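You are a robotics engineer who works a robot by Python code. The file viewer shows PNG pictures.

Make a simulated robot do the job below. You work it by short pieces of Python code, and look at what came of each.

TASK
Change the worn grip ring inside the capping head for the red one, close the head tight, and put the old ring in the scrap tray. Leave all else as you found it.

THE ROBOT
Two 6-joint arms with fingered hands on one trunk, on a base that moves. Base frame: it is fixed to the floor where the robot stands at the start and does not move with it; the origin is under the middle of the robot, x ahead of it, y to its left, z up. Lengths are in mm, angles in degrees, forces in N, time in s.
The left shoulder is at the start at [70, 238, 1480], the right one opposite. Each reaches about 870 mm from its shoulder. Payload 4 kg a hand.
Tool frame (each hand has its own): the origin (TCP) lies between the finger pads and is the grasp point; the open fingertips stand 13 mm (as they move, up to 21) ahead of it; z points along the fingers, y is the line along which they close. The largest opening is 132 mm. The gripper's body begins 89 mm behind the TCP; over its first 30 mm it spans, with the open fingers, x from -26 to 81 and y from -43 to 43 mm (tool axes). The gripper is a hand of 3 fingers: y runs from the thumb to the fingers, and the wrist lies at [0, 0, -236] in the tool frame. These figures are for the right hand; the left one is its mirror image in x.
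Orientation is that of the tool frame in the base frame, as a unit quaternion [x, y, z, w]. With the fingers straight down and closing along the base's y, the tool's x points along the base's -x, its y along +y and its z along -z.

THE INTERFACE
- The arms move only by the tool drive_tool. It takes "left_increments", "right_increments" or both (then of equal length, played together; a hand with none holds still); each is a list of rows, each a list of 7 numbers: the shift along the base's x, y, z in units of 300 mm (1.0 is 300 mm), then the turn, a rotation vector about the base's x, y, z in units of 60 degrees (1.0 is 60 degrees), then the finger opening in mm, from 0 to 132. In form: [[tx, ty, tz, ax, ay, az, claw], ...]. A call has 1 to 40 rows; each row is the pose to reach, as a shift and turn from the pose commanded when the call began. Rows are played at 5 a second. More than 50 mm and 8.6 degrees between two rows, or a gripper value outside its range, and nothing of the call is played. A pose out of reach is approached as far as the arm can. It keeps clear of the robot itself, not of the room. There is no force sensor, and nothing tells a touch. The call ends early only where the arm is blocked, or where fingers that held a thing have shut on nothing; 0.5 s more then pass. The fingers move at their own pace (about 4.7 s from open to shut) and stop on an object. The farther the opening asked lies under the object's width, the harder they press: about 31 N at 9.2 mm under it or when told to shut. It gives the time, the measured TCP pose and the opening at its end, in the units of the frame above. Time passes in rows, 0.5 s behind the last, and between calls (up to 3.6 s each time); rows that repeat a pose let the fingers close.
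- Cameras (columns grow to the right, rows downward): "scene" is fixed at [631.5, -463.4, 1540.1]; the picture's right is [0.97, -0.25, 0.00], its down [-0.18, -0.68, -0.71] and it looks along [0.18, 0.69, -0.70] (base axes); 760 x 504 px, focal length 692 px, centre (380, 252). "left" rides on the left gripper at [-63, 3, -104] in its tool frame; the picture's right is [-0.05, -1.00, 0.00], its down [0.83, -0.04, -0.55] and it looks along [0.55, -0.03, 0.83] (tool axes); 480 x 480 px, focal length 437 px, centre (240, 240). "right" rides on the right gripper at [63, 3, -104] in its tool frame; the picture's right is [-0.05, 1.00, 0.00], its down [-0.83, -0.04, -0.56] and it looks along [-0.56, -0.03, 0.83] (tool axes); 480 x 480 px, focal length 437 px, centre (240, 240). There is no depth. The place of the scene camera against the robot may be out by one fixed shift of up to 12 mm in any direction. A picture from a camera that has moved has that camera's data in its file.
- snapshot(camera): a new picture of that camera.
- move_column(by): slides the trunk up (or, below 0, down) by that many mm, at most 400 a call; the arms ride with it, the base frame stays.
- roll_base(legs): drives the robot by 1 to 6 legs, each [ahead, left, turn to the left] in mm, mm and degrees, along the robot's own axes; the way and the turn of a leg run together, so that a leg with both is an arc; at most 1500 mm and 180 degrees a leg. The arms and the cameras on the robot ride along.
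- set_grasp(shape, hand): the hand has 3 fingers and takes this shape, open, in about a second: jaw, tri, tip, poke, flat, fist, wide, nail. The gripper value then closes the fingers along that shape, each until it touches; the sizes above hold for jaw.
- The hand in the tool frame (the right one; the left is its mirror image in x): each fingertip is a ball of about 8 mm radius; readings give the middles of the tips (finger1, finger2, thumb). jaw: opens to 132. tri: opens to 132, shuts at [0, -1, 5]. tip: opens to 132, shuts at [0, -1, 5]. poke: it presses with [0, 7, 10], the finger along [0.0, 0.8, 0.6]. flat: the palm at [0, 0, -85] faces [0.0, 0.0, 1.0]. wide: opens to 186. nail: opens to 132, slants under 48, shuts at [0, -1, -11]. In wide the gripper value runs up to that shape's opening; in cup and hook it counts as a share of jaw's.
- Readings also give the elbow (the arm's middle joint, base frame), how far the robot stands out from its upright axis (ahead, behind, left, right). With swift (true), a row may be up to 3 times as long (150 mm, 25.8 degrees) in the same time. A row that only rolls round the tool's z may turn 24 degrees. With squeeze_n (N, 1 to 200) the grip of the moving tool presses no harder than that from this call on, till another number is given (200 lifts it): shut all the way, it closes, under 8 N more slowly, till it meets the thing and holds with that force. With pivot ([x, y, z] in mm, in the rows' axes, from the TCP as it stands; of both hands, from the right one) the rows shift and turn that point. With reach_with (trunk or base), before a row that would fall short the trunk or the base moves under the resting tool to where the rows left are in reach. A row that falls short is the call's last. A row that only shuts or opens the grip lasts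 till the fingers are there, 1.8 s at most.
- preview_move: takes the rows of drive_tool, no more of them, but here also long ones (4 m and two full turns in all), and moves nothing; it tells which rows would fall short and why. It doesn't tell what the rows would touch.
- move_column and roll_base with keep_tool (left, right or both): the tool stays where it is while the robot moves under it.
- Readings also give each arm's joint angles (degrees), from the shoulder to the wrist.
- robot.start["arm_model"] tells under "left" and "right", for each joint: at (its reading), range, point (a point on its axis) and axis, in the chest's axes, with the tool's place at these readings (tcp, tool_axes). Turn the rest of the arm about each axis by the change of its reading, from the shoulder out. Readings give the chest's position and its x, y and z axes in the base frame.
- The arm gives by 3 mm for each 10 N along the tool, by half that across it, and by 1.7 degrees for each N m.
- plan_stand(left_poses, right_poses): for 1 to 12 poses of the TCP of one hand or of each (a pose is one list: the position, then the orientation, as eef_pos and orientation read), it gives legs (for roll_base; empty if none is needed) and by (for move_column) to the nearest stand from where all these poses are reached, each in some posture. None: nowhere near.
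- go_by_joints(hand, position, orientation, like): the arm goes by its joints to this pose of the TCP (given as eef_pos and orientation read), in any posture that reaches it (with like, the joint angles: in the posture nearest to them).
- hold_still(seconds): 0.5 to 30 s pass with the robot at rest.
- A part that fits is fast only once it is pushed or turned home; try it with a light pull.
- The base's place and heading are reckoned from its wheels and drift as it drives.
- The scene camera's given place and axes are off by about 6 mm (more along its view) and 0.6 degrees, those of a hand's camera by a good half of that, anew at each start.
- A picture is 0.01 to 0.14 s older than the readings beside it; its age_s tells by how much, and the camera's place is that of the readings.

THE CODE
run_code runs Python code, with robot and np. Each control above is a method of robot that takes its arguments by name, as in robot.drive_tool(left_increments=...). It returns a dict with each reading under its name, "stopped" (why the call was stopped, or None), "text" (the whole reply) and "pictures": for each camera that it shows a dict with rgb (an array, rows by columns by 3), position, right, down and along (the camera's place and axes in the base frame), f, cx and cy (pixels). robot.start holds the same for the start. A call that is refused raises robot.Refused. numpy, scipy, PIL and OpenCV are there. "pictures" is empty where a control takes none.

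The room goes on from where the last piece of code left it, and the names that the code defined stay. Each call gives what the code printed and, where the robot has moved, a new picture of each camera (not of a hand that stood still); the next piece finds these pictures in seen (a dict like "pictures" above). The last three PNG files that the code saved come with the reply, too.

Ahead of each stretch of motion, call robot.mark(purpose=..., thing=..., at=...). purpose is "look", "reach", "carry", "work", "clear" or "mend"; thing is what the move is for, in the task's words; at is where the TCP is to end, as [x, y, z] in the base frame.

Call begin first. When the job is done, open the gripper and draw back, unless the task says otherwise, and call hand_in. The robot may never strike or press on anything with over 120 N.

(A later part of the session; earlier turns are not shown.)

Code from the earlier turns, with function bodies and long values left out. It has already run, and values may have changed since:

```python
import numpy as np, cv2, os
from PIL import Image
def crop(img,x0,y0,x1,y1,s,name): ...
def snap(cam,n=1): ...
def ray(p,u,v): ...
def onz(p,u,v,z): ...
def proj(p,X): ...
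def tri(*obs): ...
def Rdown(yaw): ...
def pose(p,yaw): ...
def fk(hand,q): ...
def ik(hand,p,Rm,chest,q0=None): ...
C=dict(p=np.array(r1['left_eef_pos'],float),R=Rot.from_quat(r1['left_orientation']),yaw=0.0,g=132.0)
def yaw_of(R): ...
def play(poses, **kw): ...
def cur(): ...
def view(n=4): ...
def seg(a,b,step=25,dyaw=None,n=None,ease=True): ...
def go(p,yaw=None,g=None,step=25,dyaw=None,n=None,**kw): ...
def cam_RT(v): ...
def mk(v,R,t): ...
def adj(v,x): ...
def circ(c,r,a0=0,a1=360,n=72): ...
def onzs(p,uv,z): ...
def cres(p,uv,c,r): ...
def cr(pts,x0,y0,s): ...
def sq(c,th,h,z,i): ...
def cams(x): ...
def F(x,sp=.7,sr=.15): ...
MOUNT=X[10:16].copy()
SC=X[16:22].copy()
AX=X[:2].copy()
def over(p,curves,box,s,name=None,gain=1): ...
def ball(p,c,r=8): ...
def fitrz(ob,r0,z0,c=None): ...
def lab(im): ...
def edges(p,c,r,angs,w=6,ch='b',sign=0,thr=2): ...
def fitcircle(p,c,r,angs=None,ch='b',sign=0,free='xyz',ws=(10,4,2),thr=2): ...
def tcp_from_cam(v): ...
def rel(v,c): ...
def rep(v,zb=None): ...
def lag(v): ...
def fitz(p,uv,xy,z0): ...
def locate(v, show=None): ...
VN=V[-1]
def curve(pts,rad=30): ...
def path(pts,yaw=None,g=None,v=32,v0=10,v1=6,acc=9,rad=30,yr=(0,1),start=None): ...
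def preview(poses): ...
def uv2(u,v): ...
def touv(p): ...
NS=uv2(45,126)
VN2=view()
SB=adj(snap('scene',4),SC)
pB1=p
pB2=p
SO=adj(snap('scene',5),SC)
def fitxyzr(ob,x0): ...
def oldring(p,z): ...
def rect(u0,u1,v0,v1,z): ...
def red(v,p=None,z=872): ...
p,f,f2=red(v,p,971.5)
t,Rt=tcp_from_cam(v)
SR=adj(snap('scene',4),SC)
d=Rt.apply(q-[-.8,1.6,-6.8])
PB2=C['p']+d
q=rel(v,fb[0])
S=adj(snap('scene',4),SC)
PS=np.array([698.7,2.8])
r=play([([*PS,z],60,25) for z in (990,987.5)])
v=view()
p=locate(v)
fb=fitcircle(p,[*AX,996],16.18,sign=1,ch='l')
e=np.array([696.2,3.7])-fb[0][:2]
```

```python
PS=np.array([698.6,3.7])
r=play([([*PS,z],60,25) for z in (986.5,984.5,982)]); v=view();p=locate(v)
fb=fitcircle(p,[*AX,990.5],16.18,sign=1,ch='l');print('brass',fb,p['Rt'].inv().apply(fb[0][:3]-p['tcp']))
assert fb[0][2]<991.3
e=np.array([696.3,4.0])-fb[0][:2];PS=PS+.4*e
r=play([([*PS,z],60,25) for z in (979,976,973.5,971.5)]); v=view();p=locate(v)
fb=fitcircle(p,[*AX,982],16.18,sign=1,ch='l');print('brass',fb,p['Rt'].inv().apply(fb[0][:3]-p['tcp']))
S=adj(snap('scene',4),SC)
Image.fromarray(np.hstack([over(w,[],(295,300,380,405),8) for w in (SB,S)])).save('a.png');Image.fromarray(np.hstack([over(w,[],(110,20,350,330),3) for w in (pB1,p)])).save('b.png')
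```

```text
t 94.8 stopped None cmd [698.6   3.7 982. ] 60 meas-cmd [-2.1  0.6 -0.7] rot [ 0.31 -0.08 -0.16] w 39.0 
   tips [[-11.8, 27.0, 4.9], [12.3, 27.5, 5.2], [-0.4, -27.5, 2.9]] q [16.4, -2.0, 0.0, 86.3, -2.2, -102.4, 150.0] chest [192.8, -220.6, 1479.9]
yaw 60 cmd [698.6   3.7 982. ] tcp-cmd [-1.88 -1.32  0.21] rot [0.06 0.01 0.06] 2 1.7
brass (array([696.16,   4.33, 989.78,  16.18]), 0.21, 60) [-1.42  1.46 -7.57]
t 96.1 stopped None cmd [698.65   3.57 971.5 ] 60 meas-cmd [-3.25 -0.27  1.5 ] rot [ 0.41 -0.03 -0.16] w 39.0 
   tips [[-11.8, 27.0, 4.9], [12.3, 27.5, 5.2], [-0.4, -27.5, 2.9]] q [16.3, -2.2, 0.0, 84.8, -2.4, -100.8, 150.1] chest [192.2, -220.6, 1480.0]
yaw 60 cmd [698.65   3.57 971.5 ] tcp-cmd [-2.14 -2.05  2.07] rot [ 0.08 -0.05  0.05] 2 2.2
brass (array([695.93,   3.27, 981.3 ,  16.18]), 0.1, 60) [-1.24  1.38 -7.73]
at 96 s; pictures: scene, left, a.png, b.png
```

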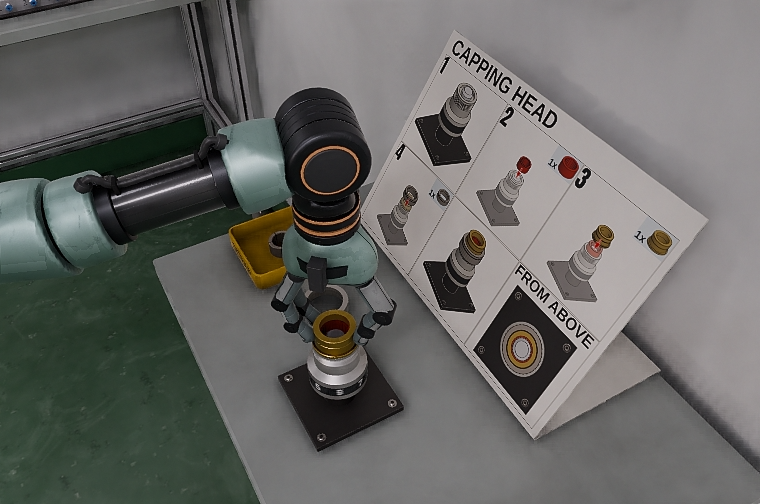

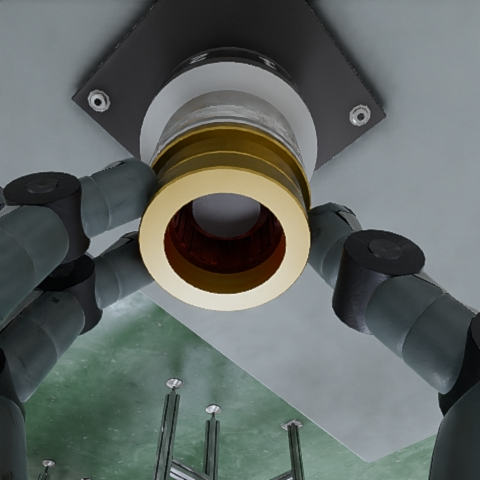

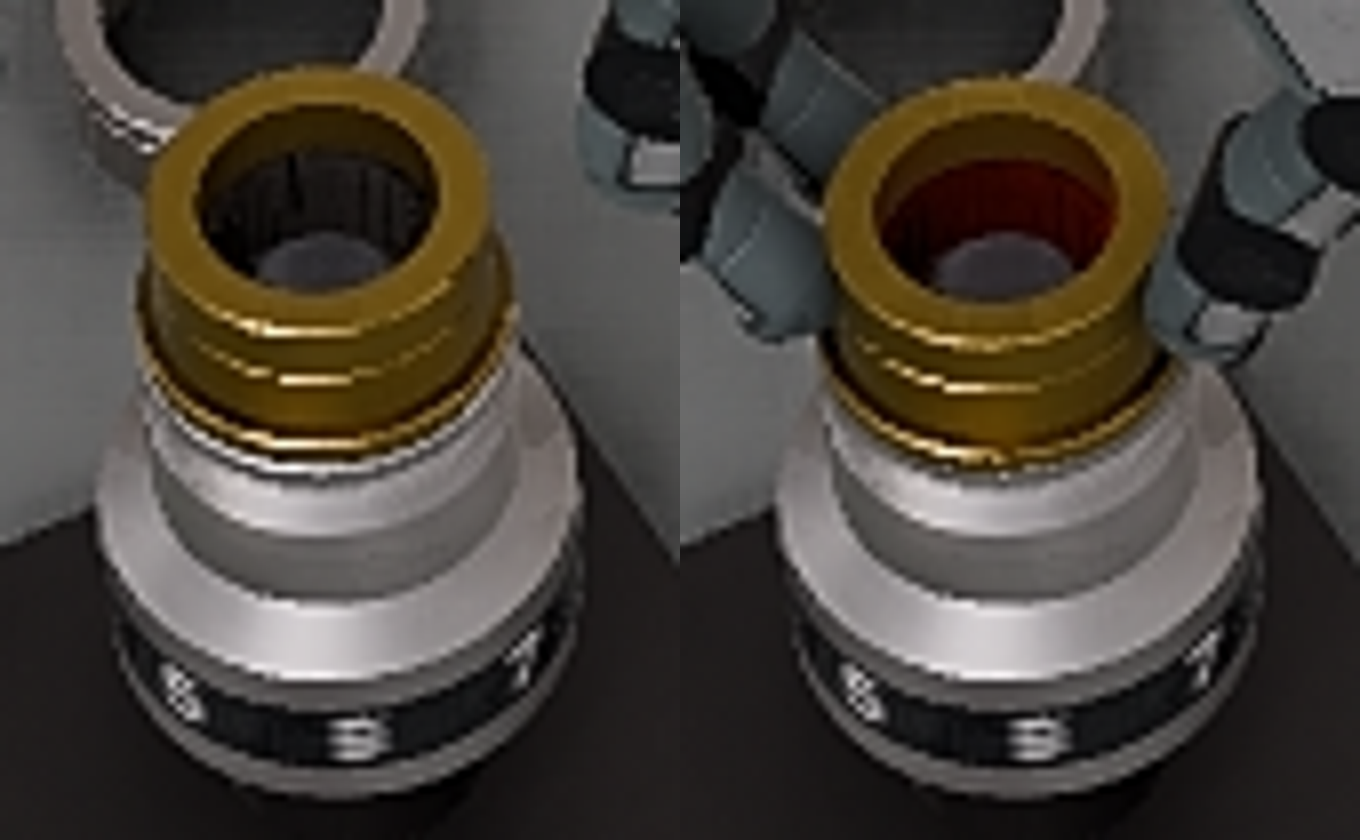

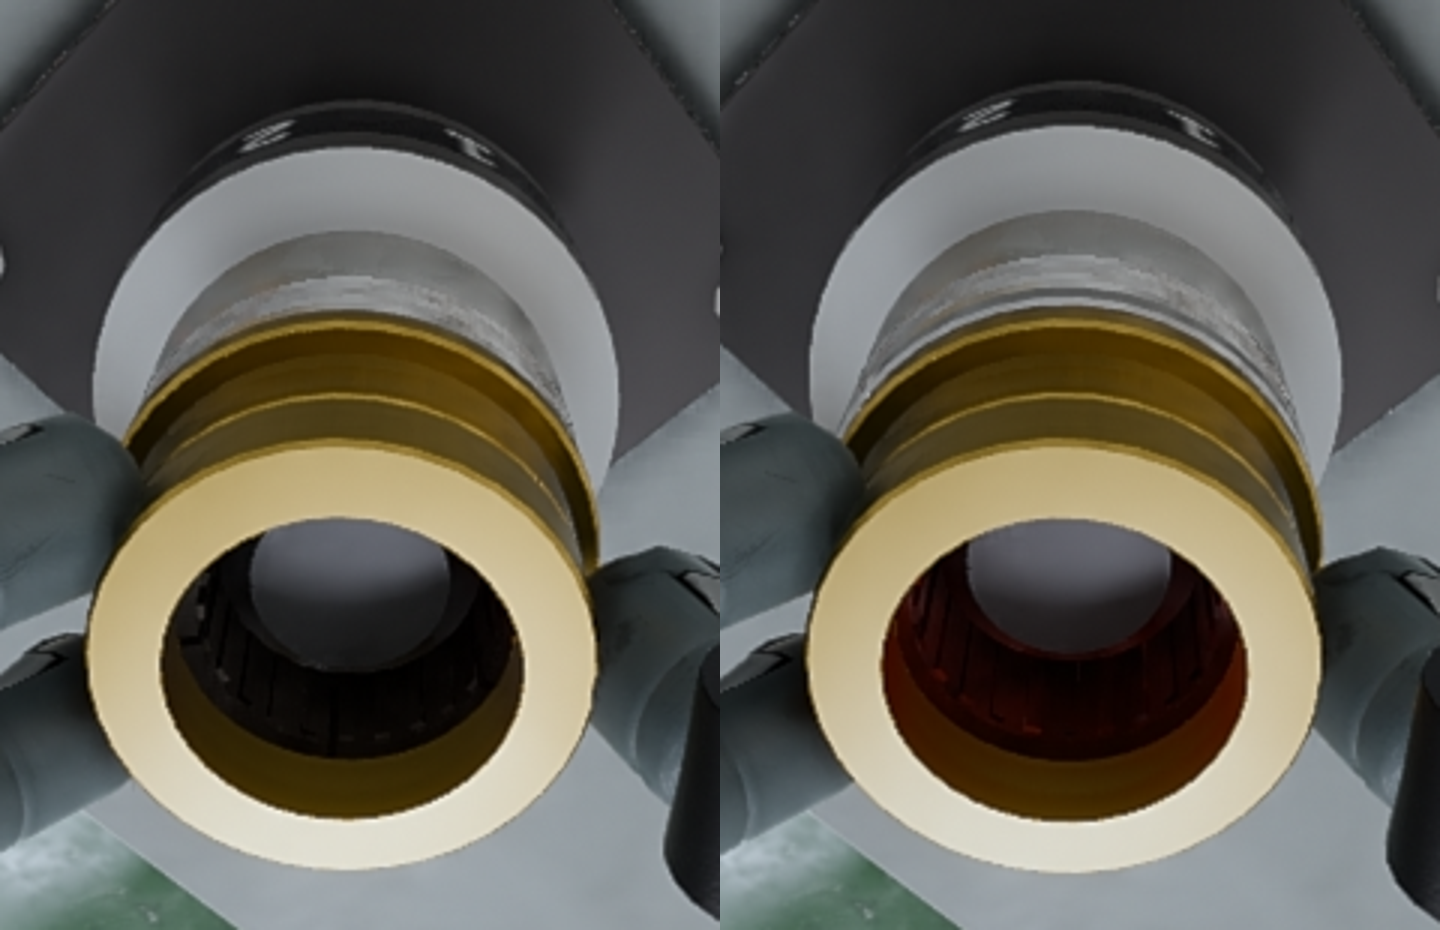

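```python
robot.mark(purpose="clear",thing="brass sleeve of the capping head",at=[699,4.3,973])
r=play([([699,4.3,973],60,25),([699,4.3,973],60,62)]); v=view();p=locate(v)
fb=fitcircle(p,[*AX,982],16.18,sign=1,ch='l');print('brass',fb);BR=fb[0][:2]
pN=locate(VN)
fn=fitcircle(pN,[*(pN['tcp']+pN['Rt'].apply([-.6,1.5,0]))[:2],pN['tcp'][2]+9.2],23.6,ch='l',free='xyr',ws=(5,3,2));print(fn,pN['Rt'].inv().apply(fn[0][:3]-pN['tcp']));RN=fn[0][3]
pp=adj(VN2,MOUNT);f=fitcircle(pp,[*NS,873.5],RN,ch='l',ws=(8,3,2));print('nut on table',f)
robot.mark(purpose="reach",thing="nut of the capping head",at=[*NS,865])
PN=f[0][:2]+[1.4,-.9]+[1.3,-.3]
r=play(path([[699,4.3,1012],[*PN,1008],[*PN,892]],yaw=77,g=74,v0=8,v1=10,rad=35,yr=(.2,.9))); v=view();p=adj(v,MOUNT);t,Rt=tcp_from_cam(v)
f=fitcircle(p,f[0][:3],RN,ch='l',ws=(8,3,2));q=rel(v,f[0]);print('nut',f,q)
Image.fromarray(np.hstack([over(pN,[circ(fn[0][:3],RN)],(100,60,350,340),3),over(p,[circ(f[0][:3],RN)],(100,60,350,340),3)])).save('a.png')
```

```text
t 97.4 stopped None cmd [699.    4.3 973. ] 60 meas-cmd [-3.4 -0.9 -0.1] rot [ 0.31 -0.08 -0.16] w 60.4 
   tips [[-11.7, 37.8, 5.1], [11.8, 37.4, 5.1], [0.4, -38.9, 3.6]] q [16.2, -2.1, 0.0, 84.9, -2.2, -100.8, 150.1] chest [192.6, -220.7, 1479.9]
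yaw 60 cmd [699.    4.3 973. ] tcp-cmd [-2.27 -2.68  0.53] rot [ 0.01 -0.04  0.03] 2 2.2
brass (array([696.05,   3.27, 981.37,  16.18]), 0.1, 60)
yaw -115 cmd [ 697.     4.4 1006. ] tcp-cmd [-0.61  1.42  0.81] rot [ 0.13  0.11 -0.14] 2 1.5
(array([ 697.49,    5.04, 1016.01,   23.41]), 0.41, 56) [-0.23  1.31 -9.2 ]
nut on table (array([708.17, 137.07, 872.16,  23.41]), 0.11, 55)
t 100.1 stopped None cmd [710.87 135.87 892.  ] 77.0 meas-cmd [-0.27  1.23  1.5 ] rot [ 0.07 -0.09 -0.07] w 72.3 
   tips [[-12.0, 44.0, 5.1], [12.1, 45.0, 4.9], [-0.5, -45.3, 4.2]] q [21.2, 13.6, 0.0, 60.8, 12.6, -82.5, 160.3] chest [192.9, -220.1, 1479.9]
nut (array([708.26, 136.96, 872.91,  23.41]), 0.09, 57) [-1.61  3.98 20.46]
at 100 s; pictures: scene, left, a.png
```

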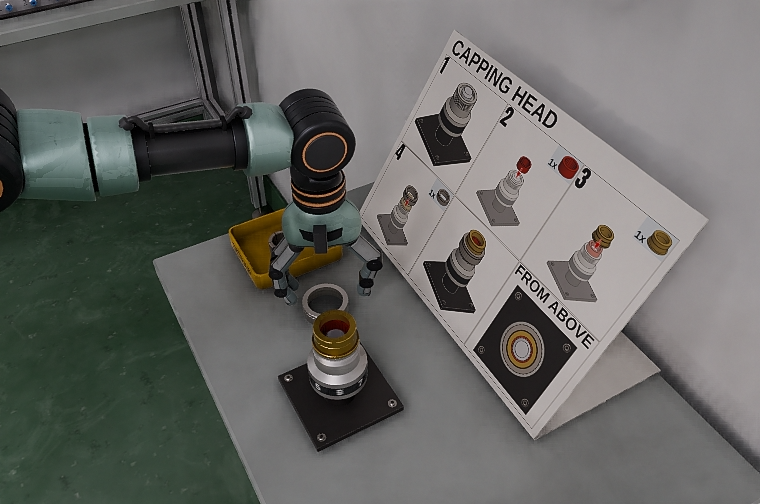

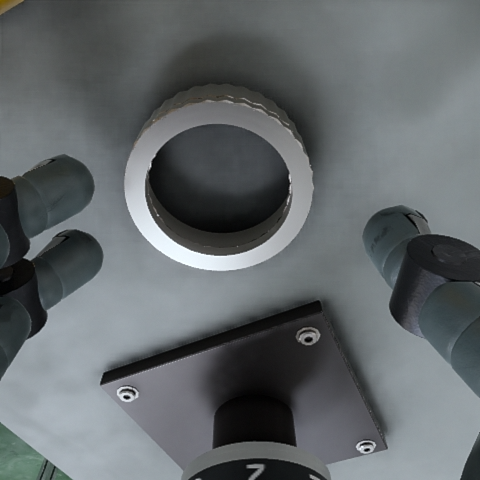

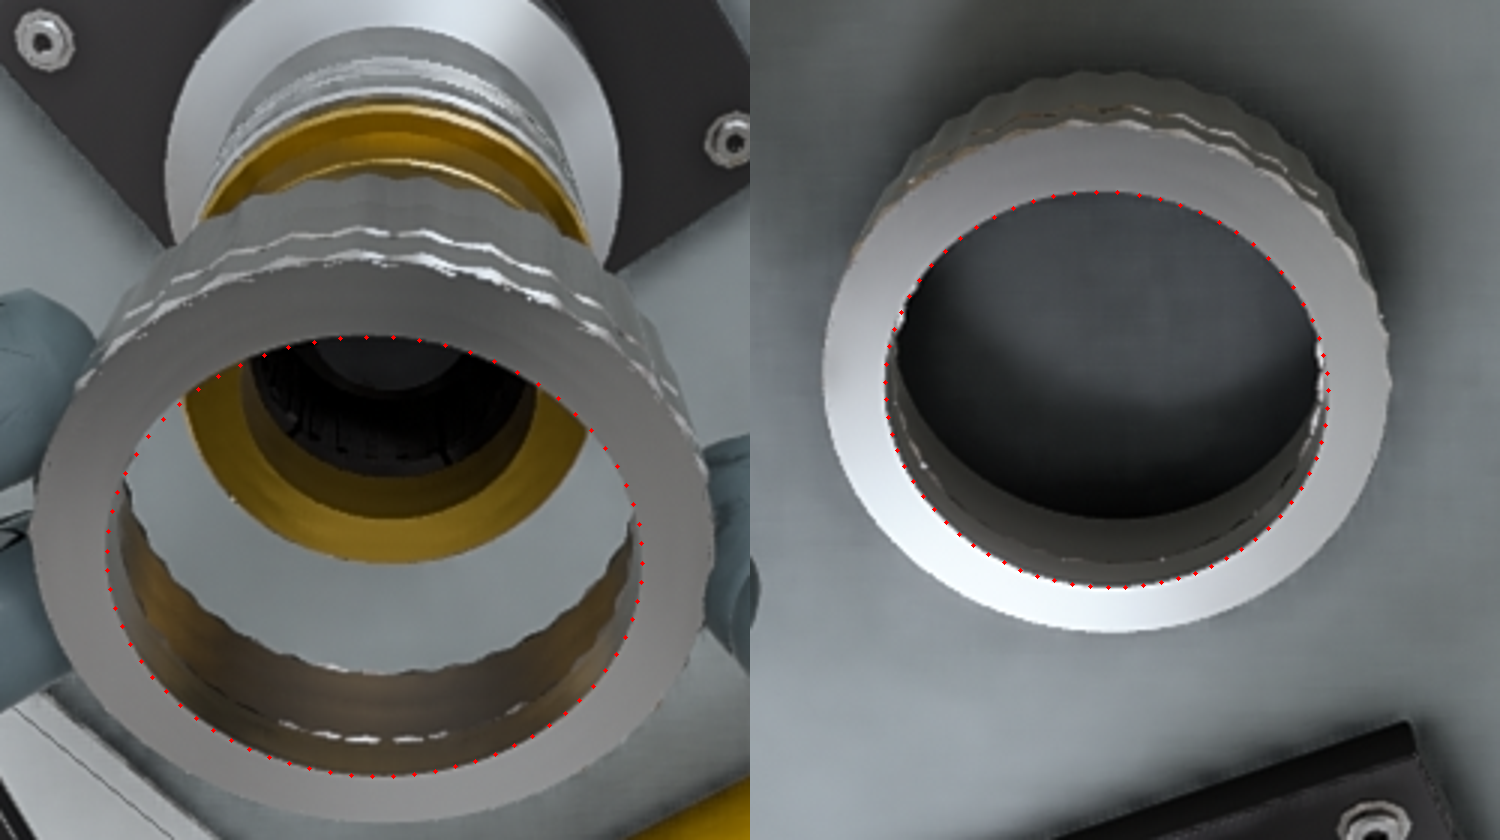

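```python
PN=C['p']+Rt.apply(q-[-.3,1.3,-7.3]);print(PN)
r=play(seg(cur(),(PN,77,74),step=9)+[(PN,77,38),(PN,77,38)],squeeze_n=200); v=view();p=adj(v,MOUNT)
f=fitcircle(p,f[0][:3],RN,ch='l',ws=(8,3,2));q=rel(v,f[0]);print('nut',f,q)
assert 47<r['left_gripper_width']<56 and r['stopped'] is None
robot.mark(purpose="carry",thing="nut of the capping head",at=[699.2,5.2,964])
PS=np.array([699.2,5.2])
r=play(path([[*PN[:2],1014],[*PS,1012],[*PS,998]],v0=6,v1=5,rad=35)); v=view();p=locate(v);VN3=v
def nut(p,q0=(-.3,1.3,-7.3)):
    f=fitcircle(p,p['tcp']+p['Rt'].apply(q0),RN,ch='l',ws=(5,3,2));print('nut',f,p['Rt'].inv().apply(f[0][:3]-p['tcp']));return f[0]
f=nut(p,q)
S=adj(snap('scene',4),SC)
over(S,[circ(f[:3],RN,n=30)],(275,270,395,405),8,'a.png');over(p,[circ(f[:3],RN)],(100,20,350,340),4,'b.png');
```

```text
[708.55 137.76 864.24]
t 102.3 stopped None cmd [708.55 137.76 864.24] 77 meas-cmd [-1.65  0.24 -0.64] rot [ 0.16 -0.02 -0.07] w 51.7 
   tips [[-11.8, 33.1, 5.2], [12.2, 35.2, 5.2], [-0.4, -33.0, 2.9]] q [22.6, 13.0, 0.0, 53.4, 12.1, -76.7, 159.0] chest [192.8, -220.0, 1479.9]
nut (array([705.43, 136.57, 874.22,  23.41]), 0.11, 58) [ 0.78  1.4  -8.69]
t 105.3 stopped None cmd [699.2   5.2 998. ] 77.0 meas-cmd [-1.   1.6  0.8] rot [ 0.23 -0.11 -0.07] w 51.6 
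   tips [[-11.8, 33.1, 5.2], [12.1, 34.1, 5.3], [-1.1, -34.3, 2.6]] q [17.0, -2.0, 0.0, 88.5, -2.3, -105.2, 166.9] chest [192.7, -220.4, 1479.9]
yaw 77 cmd [699.2   5.2 998. ] tcp-cmd [-1.53 -1.63  1.29] rot [ 0.1  -0.01  0.06] 2 1.1
nut (array([ 696.24,    2.81, 1007.6 ,   23.41]), 0.2, 57) [ 1.05  1.22 -8.31]
at 105 s; pictures: scene, left, a.png, b.png
```

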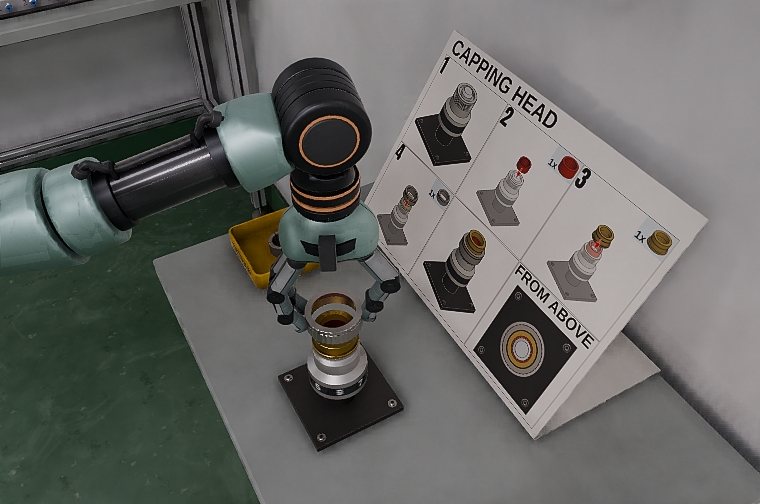

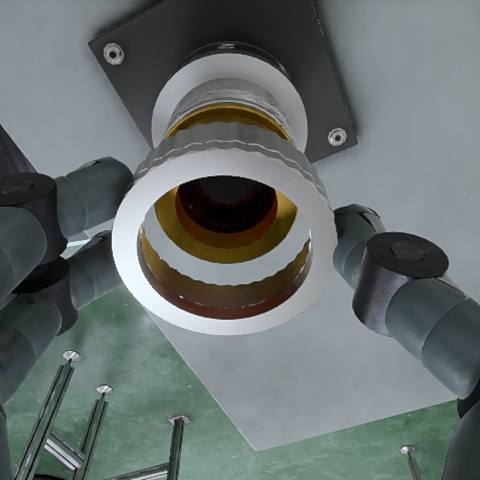

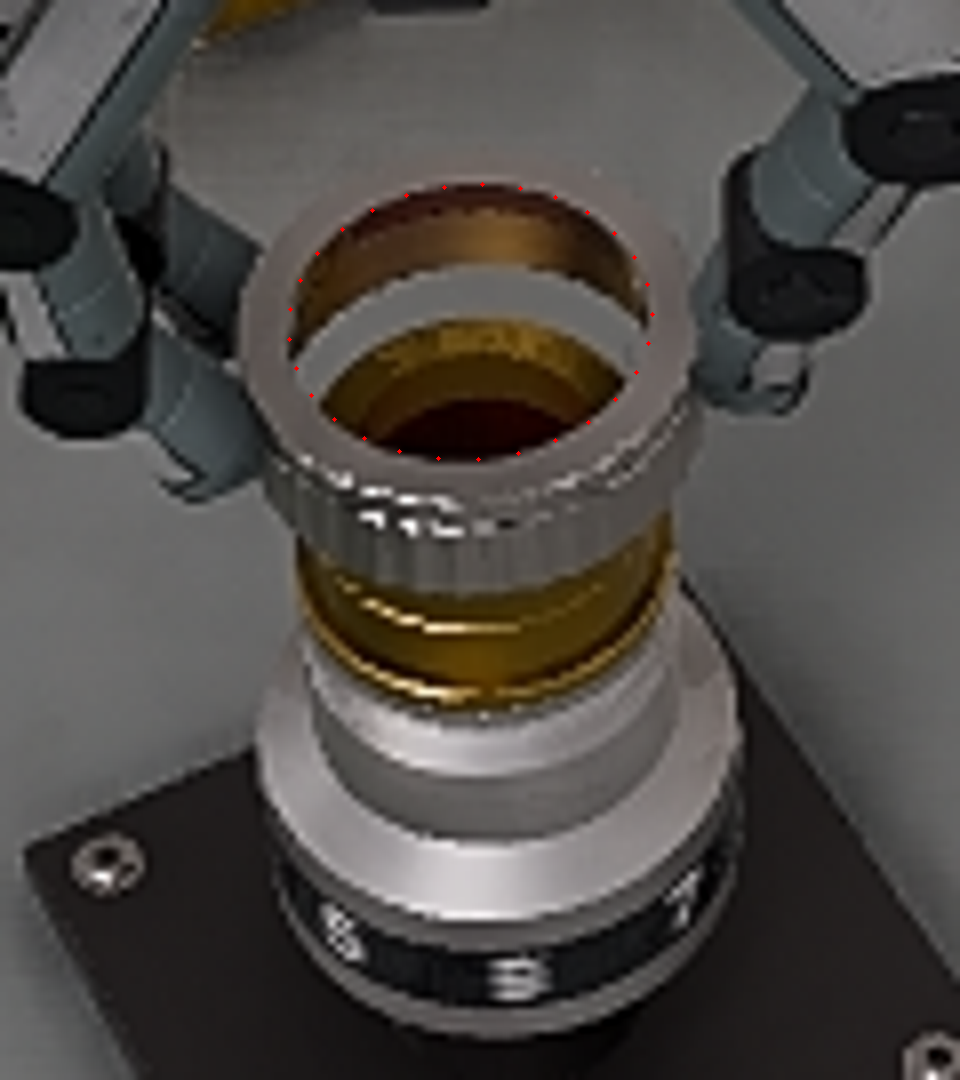

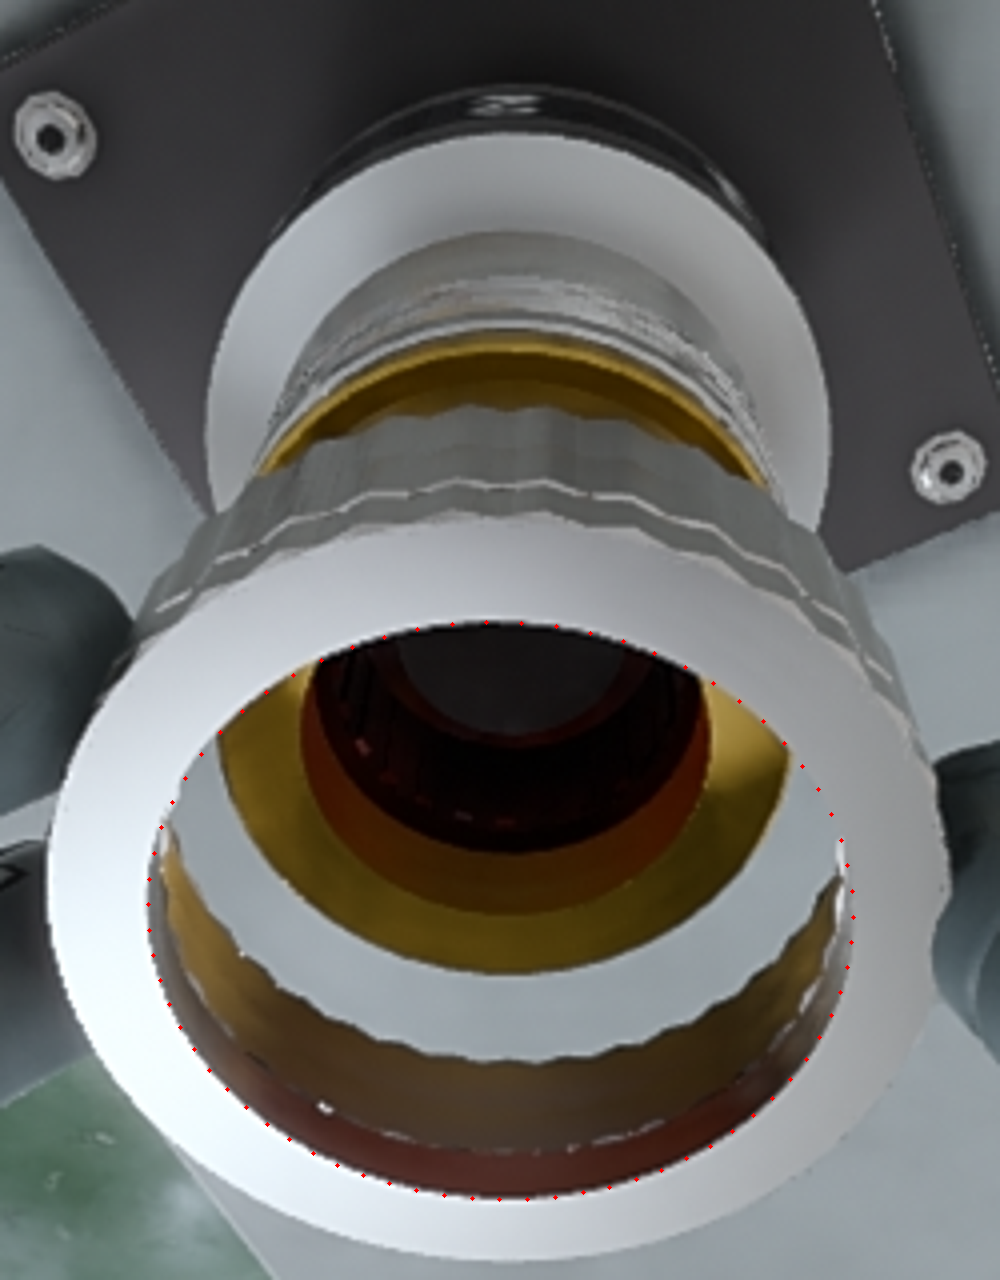

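```python
QN=np.array([1.05,1.22,-8.3])
PS=np.array([699.1,5.7])
r=play([([*PS,z],77,38) for z in (993,987,982,979)]); v=view();p=locate(v);f=nut(p,QN)
e=np.array([696.1,3.45])-f[:2];print(e);PS=PS+.55*e
r=play([([*PS,z],77,38) for z in (977,974.5,972)]); v=view();p=locate(v);f=nut(p,QN)
assert f[2]<982.7
e=AX-f[:2];print(e);PS=PS+.5*e
r=play([([*PS,z],77,38) for z in (969,966,963.5,962)]); v=view();p=locate(v);f=nut(p,QN);VS0=v
fb=fitcircle(p,[*AX,982],16.18,sign=1,ch='l');print('brass',fb)
S=adj(snap('scene',4),SC)
over(S,[],(275,280,395,405),8,'a.png');over(p,[],(90,20,360,360),4,'b.png');
```

```text
t 106.5 stopped None cmd [699.1   5.7 979. ] 77 meas-cmd [-0.8  0.9 -0.1] rot [ 0.07 -0.09 -0.07] w 51.6 
   tips [[-11.8, 33.1, 5.2], [12.1, 34.1, 5.3], [-1.1, -34.3, 2.6]] q [16.5, -1.9, 0.0, 85.5, -2.1, -101.8, 167.0] chest [192.8, -220.5, 1479.9]
yaw 77 cmd [699.1   5.7 979. ] tcp-cmd [-1.17 -2.07  0.2 ] rot [ 0.15 -0.    0.03] 2 2.1
nut (array([696.52,   2.98, 987.59,  23.41]), 0.24, 59) [ 0.94  1.23 -8.39]
[-0.42  0.47]
t 107.2 stopped None cmd [698.87   5.96 972.  ] 77 meas-cmd [-0.07  1.54  5.3 ] rot [ 0.23 -0.11 -0.07] w 51.6 
   tips [[-11.8, 33.1, 5.2], [12.1, 34.1, 5.3], [-1.1, -34.3, 2.6]] q [16.7, -1.8, 0.0, 84.9, -2.0, -101.3, 167.0] chest [191.8, -220.2, 1479.5]
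yaw 77 cmd [698.87   5.96 972.  ] tcp-cmd [-0.83 -1.92  5.93] rot [ 0.13 -0.14  0.17] 3 14.0
nut (array([696.77,   3.59, 987.13,  23.41]), 0.11, 54) [ 0.69  1.12 -9.2 ]
Traceback (most recent call last):
  File "code46", line 7, in <module>
    assert f[2]<982.7
           ^^^^^^^^^^
AssertionError
at 107 s; pictures: scene, left
```

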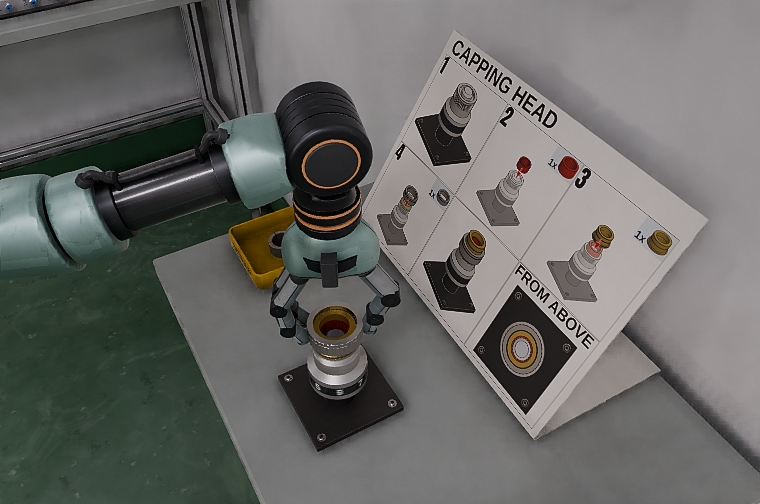

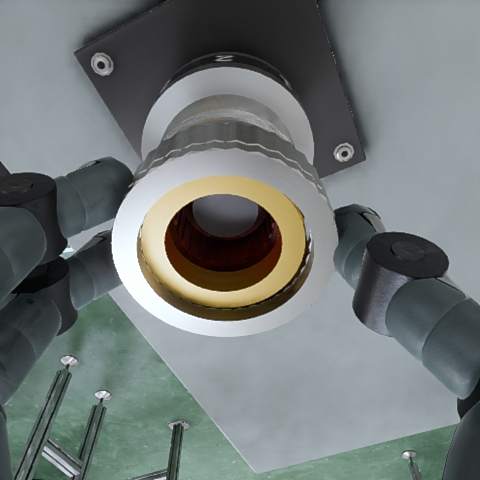

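```python
fb=fitcircle(p,[*AX,981.5],16.18,sign=1,ch='l');print('brass',fb)
S=adj(snap('scene',4),SC)
over(S,[],(275,280,395,405),8,'a.png');over(p,[],(100,110,350,350),5,'b.png');
```

```text
brass (array([696.01,   3.28, 981.73,  16.18]), 0.11, 60)
at 107 s; pictures: a.png, b.png
```

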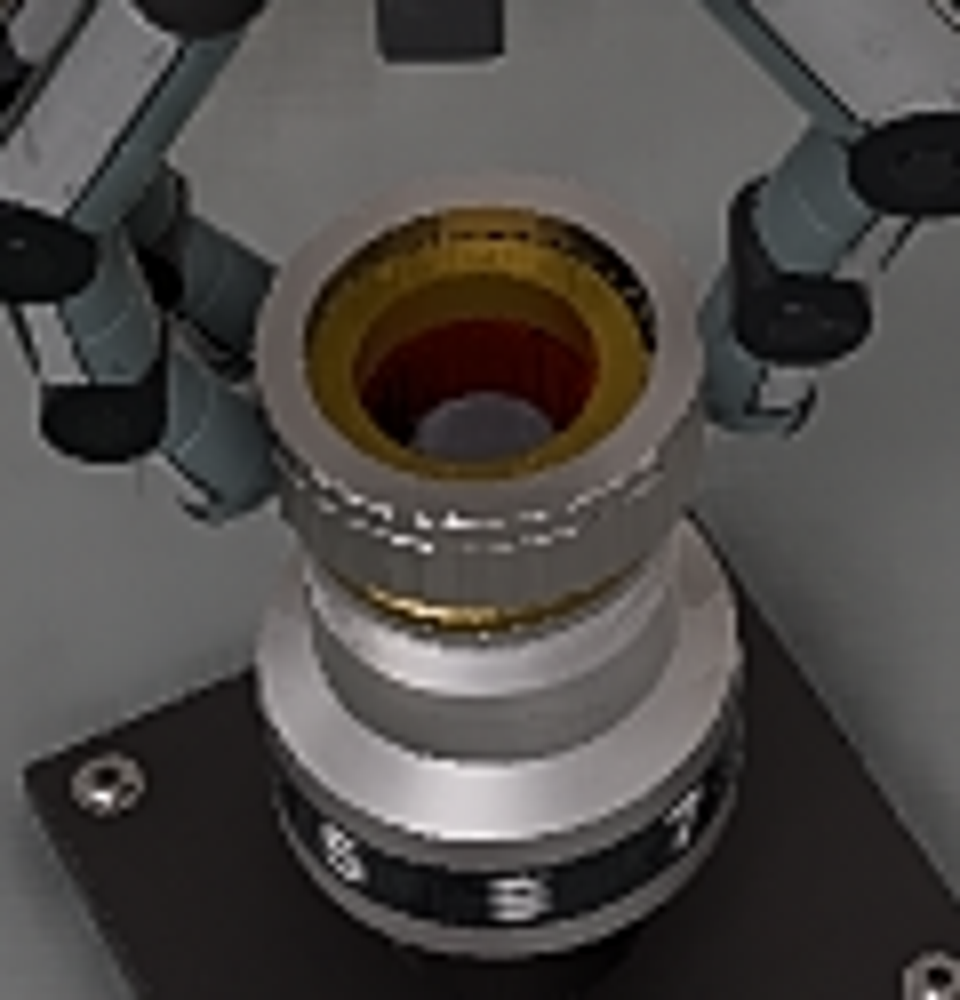

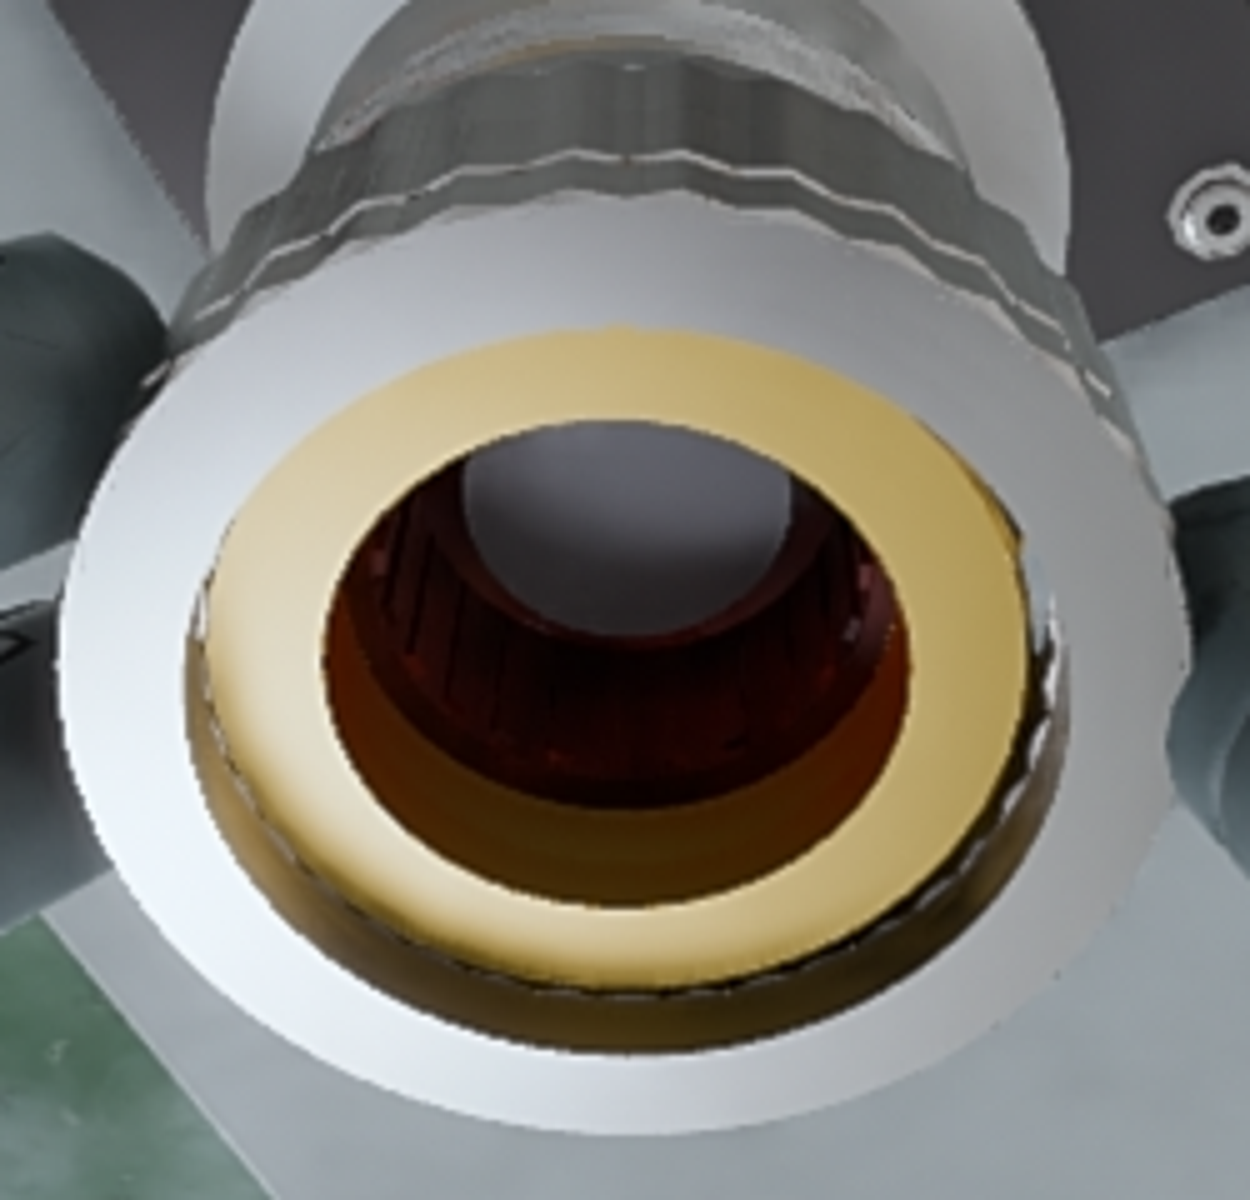

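```python
robot.mark(purpose="mend",thing="nut of the capping head",at=[698,5.7,976])
P0=C['p'][:2].copy();PS=P0+[-.9,-.25]
r=play([([*P0,977],77,38),([*PS,977],77,38),([*PS,976],77,38)]); v=view();p=locate(v);f=nut(p,QN)
fb=fitcircle(p,[*AX,981.5],16.18,sign=1,ch='l');print('brass',fb)
over(p,[],(100,110,350,350),4,'b.png');
```

```text
t 108.1 stopped None cmd [697.97   5.71 976.  ] 77 meas-cmd [-2.37 -0.01 -0.3 ] rot [ 0.23 -0.11 -0.07] w 51.6 
   tips [[-11.8, 33.1, 5.2], [12.1, 34.1, 5.3], [-1.1, -34.3, 2.6]] q [16.2, -1.9, 0.0, 85.5, -2.1, -101.4, 167.0] chest [193.3, -220.0, 1478.6]
yaw 77 cmd [697.97   5.71 976.  ] tcp-cmd [-1.7  -2.21  0.77] rot [ 0.03 -0.04  0.12] 3 14.9
nut (array([694.91,   2.9 , 985.22,  23.41]), 0.29, 59) [ 0.89  1.19 -8.45]
brass (array([695.37,   3.07, 981.76,  16.18]), 0.11, 60)
at 108 s; pictures: scene, b.png
```

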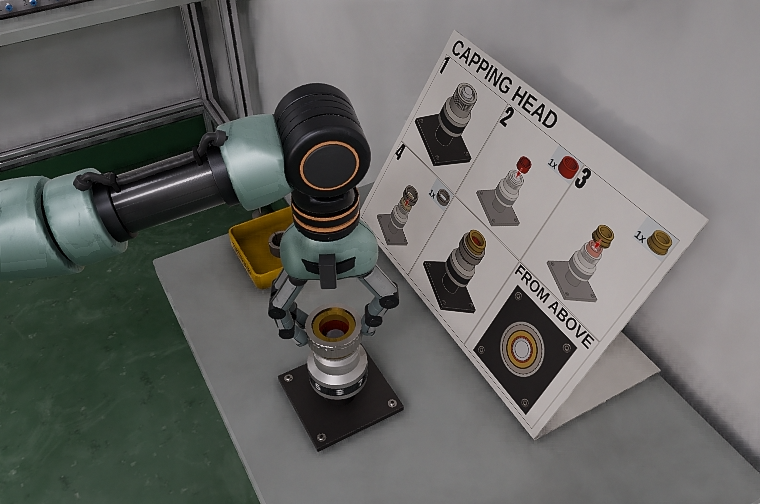

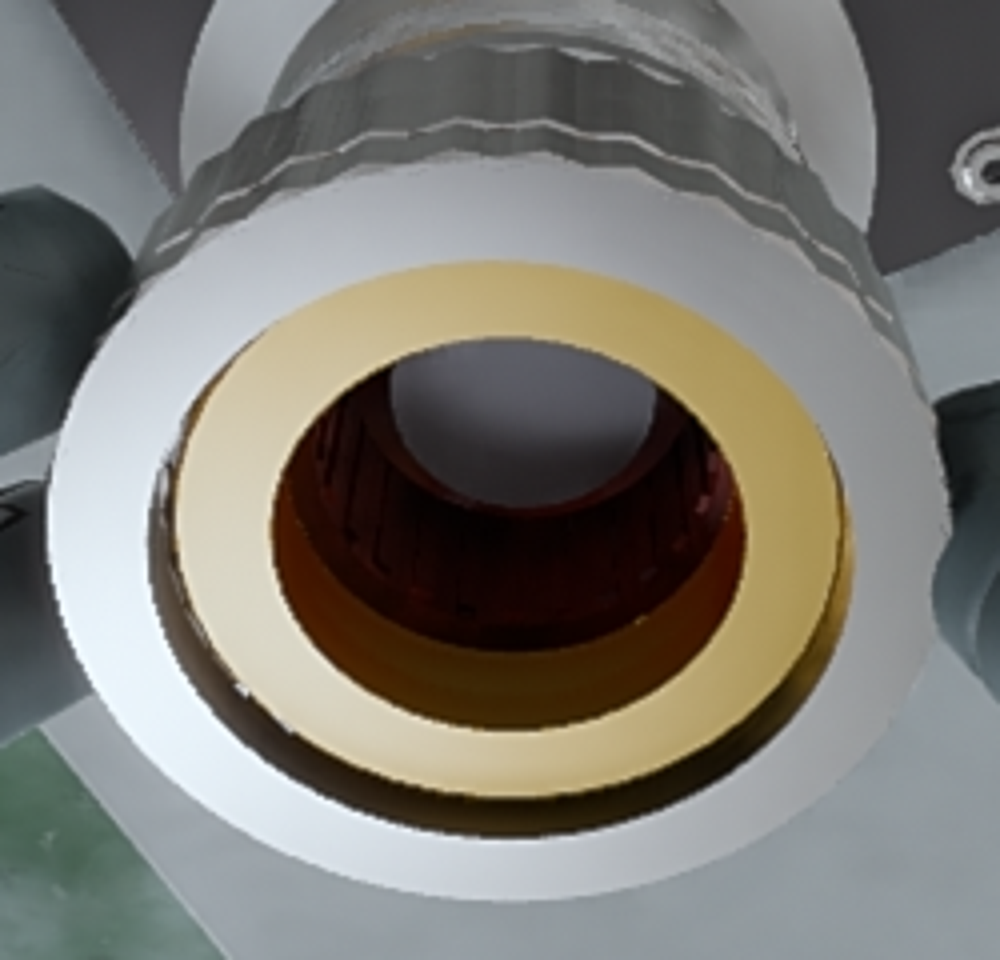

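```python
robot.mark(purpose="carry",thing="nut of the capping head",at=[699,6.7,963])
PS=np.array([699.0,6.7])
r=play([([*PS,z],77,38) for z in (974,971.5,969)]); v=view();p=locate(v);f=nut(p,QN)
assert f[2]<979.5
e=AX-f[:2];print(e);PS=PS+.5*e
r=play([([*PS,z],77,38) for z in (967,964.5,962.5)]); v=view();p=locate(v);f=nut(p,QN);VS0=v
fb=fitcircle(p,[*AX,982],16.18,sign=1,ch='l');print('brass',fb)
S=adj(snap('scene',4),SC)
over(S,[],(275,280,395,405),8,'a.png');over(p,[],(90,20,360,360),4,'b.png');
```

```text
t 109.0 stopped None cmd [699.    6.7 969. ] 77 meas-cmd [-2.1  1.   2.5] rot [ 0.07 -0.09 -0.07] w 51.6 
   tips [[-11.8, 33.1, 5.2], [12.1, 34.1, 5.3], [-1.1, -34.3, 2.6]] q [16.4, -1.7, 0.0, 84.2, -1.9, -100.3, 167.1] chest [193.4, -220.0, 1478.6]
yaw 77 cmd [699.    6.7 969. ] tcp-cmd [-1.   -2.08  1.56] rot [ 0.07 -0.05  0.12] 3 11.5
nut (array([696.56,   4.22, 979.69,  23.41]), 0.23, 36) [ 0.7   1.31 -9.14]
Traceback (most recent call last):
  File "code49", line 5, in <module>
    assert f[2]<979.5
           ^^^^^^^^^^
AssertionError
at 109 s; pictures: scene, left
```

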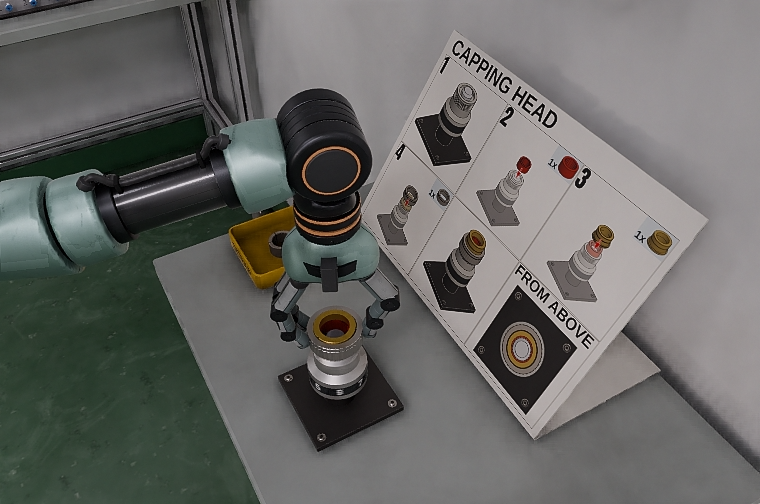

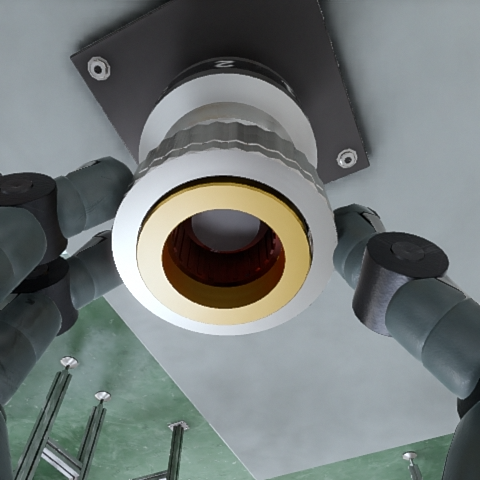

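```python
fb=fitcircle(p,[*AX,981.5],16.18,sign=1,ch='l');print('brass',fb)
print('nut by grip',p['tcp']+p['Rt'].apply([.89,1.2,-8.45]))
S=adj(snap('scene',4),SC)
over(S,[],(275,280,395,405),8,'a.png');over(p,[],(100,100,350,350),5,'b.png');
```

```text
brass (array([696.12,   3.56, 981.55,  16.18]), 0.1, 60)
nut by grip [696.62   4.01 979.01]
at 109 s; pictures: a.png, b.png
```

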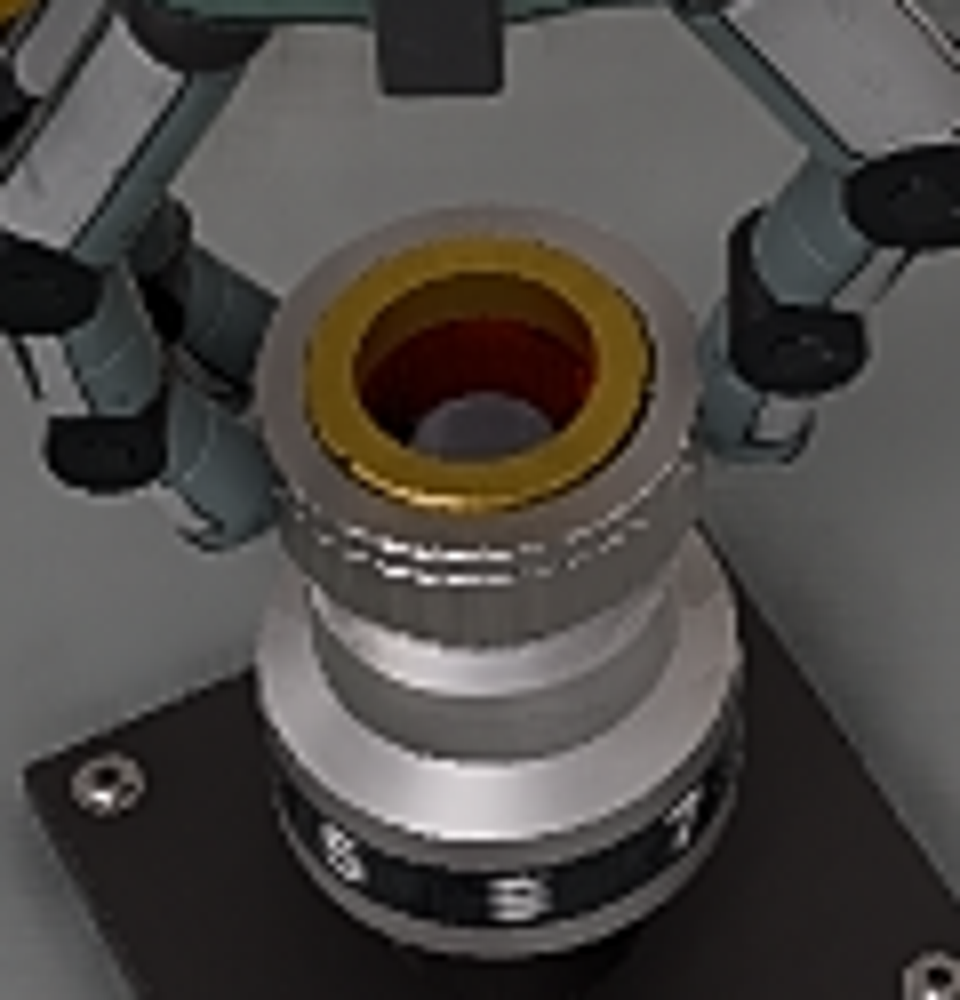

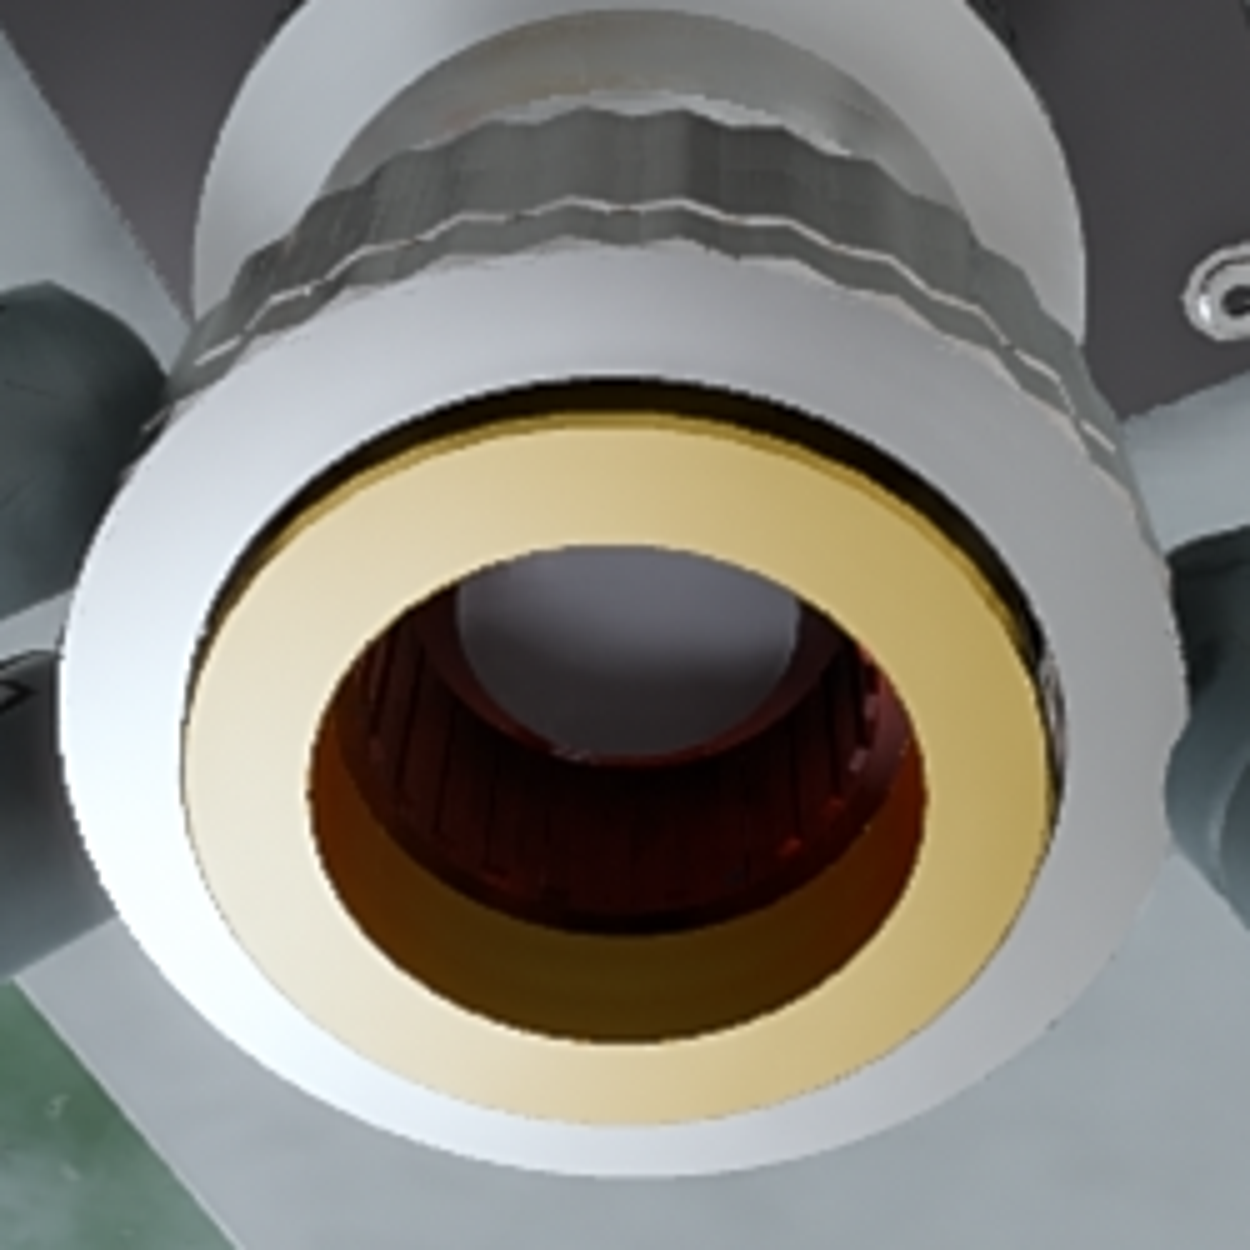

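```python
PS=np.array([698.55,6.45])
r=play([([*PS,z],77,38) for z in (968.5,966.5)]); v=view();p=locate(v)
f=p['tcp']+p['Rt'].apply([.89,1.2,-8.45]);print('nut by grip',f)
assert f[2]<977
r=play([([*PS,z],77,38) for z in (964.5,962.5)]); v=view();p=locate(v);VS0=v
f=p['tcp']+p['Rt'].apply([.89,1.2,-8.45]);print('nut by grip',f)
fb=fitcircle(p,[*AX,982],16.18,sign=1,ch='l');print('brass',fb)
S=adj(snap('scene',4),SC)
over(S,[],(275,280,395,405),8,'a.png');over(p,[],(90,20,360,360),4,'b.png');
```

```text
t 109.7 stopped None cmd [698.55   6.45 966.5 ] 77 meas-cmd [-2.35  1.45  1.4 ] rot [ 0.23 -0.11 -0.07] w 51.6 
   tips [[-11.8, 33.1, 5.2], [12.1, 34.1, 5.3], [-1.1, -34.3, 2.6]] q [16.2, -1.6, 0.0, 83.8, -1.8, -99.8, 167.0] chest [193.4, -220.0, 1478.6]
yaw 77 cmd [698.55   6.45 966.5 ] tcp-cmd [-1.28 -1.26  0.98] rot [ 0.12 -0.01  0.07] 3 5.2
nut by grip [695.9    4.57 975.93]
t 110.4 stopped None cmd [698.55   6.45 962.5 ] 77 meas-cmd [-0.85  1.65  1.1 ] rot [ 0.16 -0.02 -0.07] w 51.5 
   tips [[-11.8, 33.1, 5.2], [12.1, 34.1, 5.3], [-1.1, -34.3, 2.6]] q [16.3, -1.7, 0.0, 83.1, -1.9, -99.2, 167.1] chest [193.5, -220.0, 1478.7]
yaw 77 cmd [698.55   6.45 962.5 ] tcp-cmd [-0.91 -1.9   1.06] rot [0.23 0.   0.07] 3 12.2
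nut by grip [696.27   3.92 972.01]
brass (array([696.04,   3.83, 981.26,  16.18]), 0.1, 60)
at 110 s; pictures: scene, left, a.png, b.png
```

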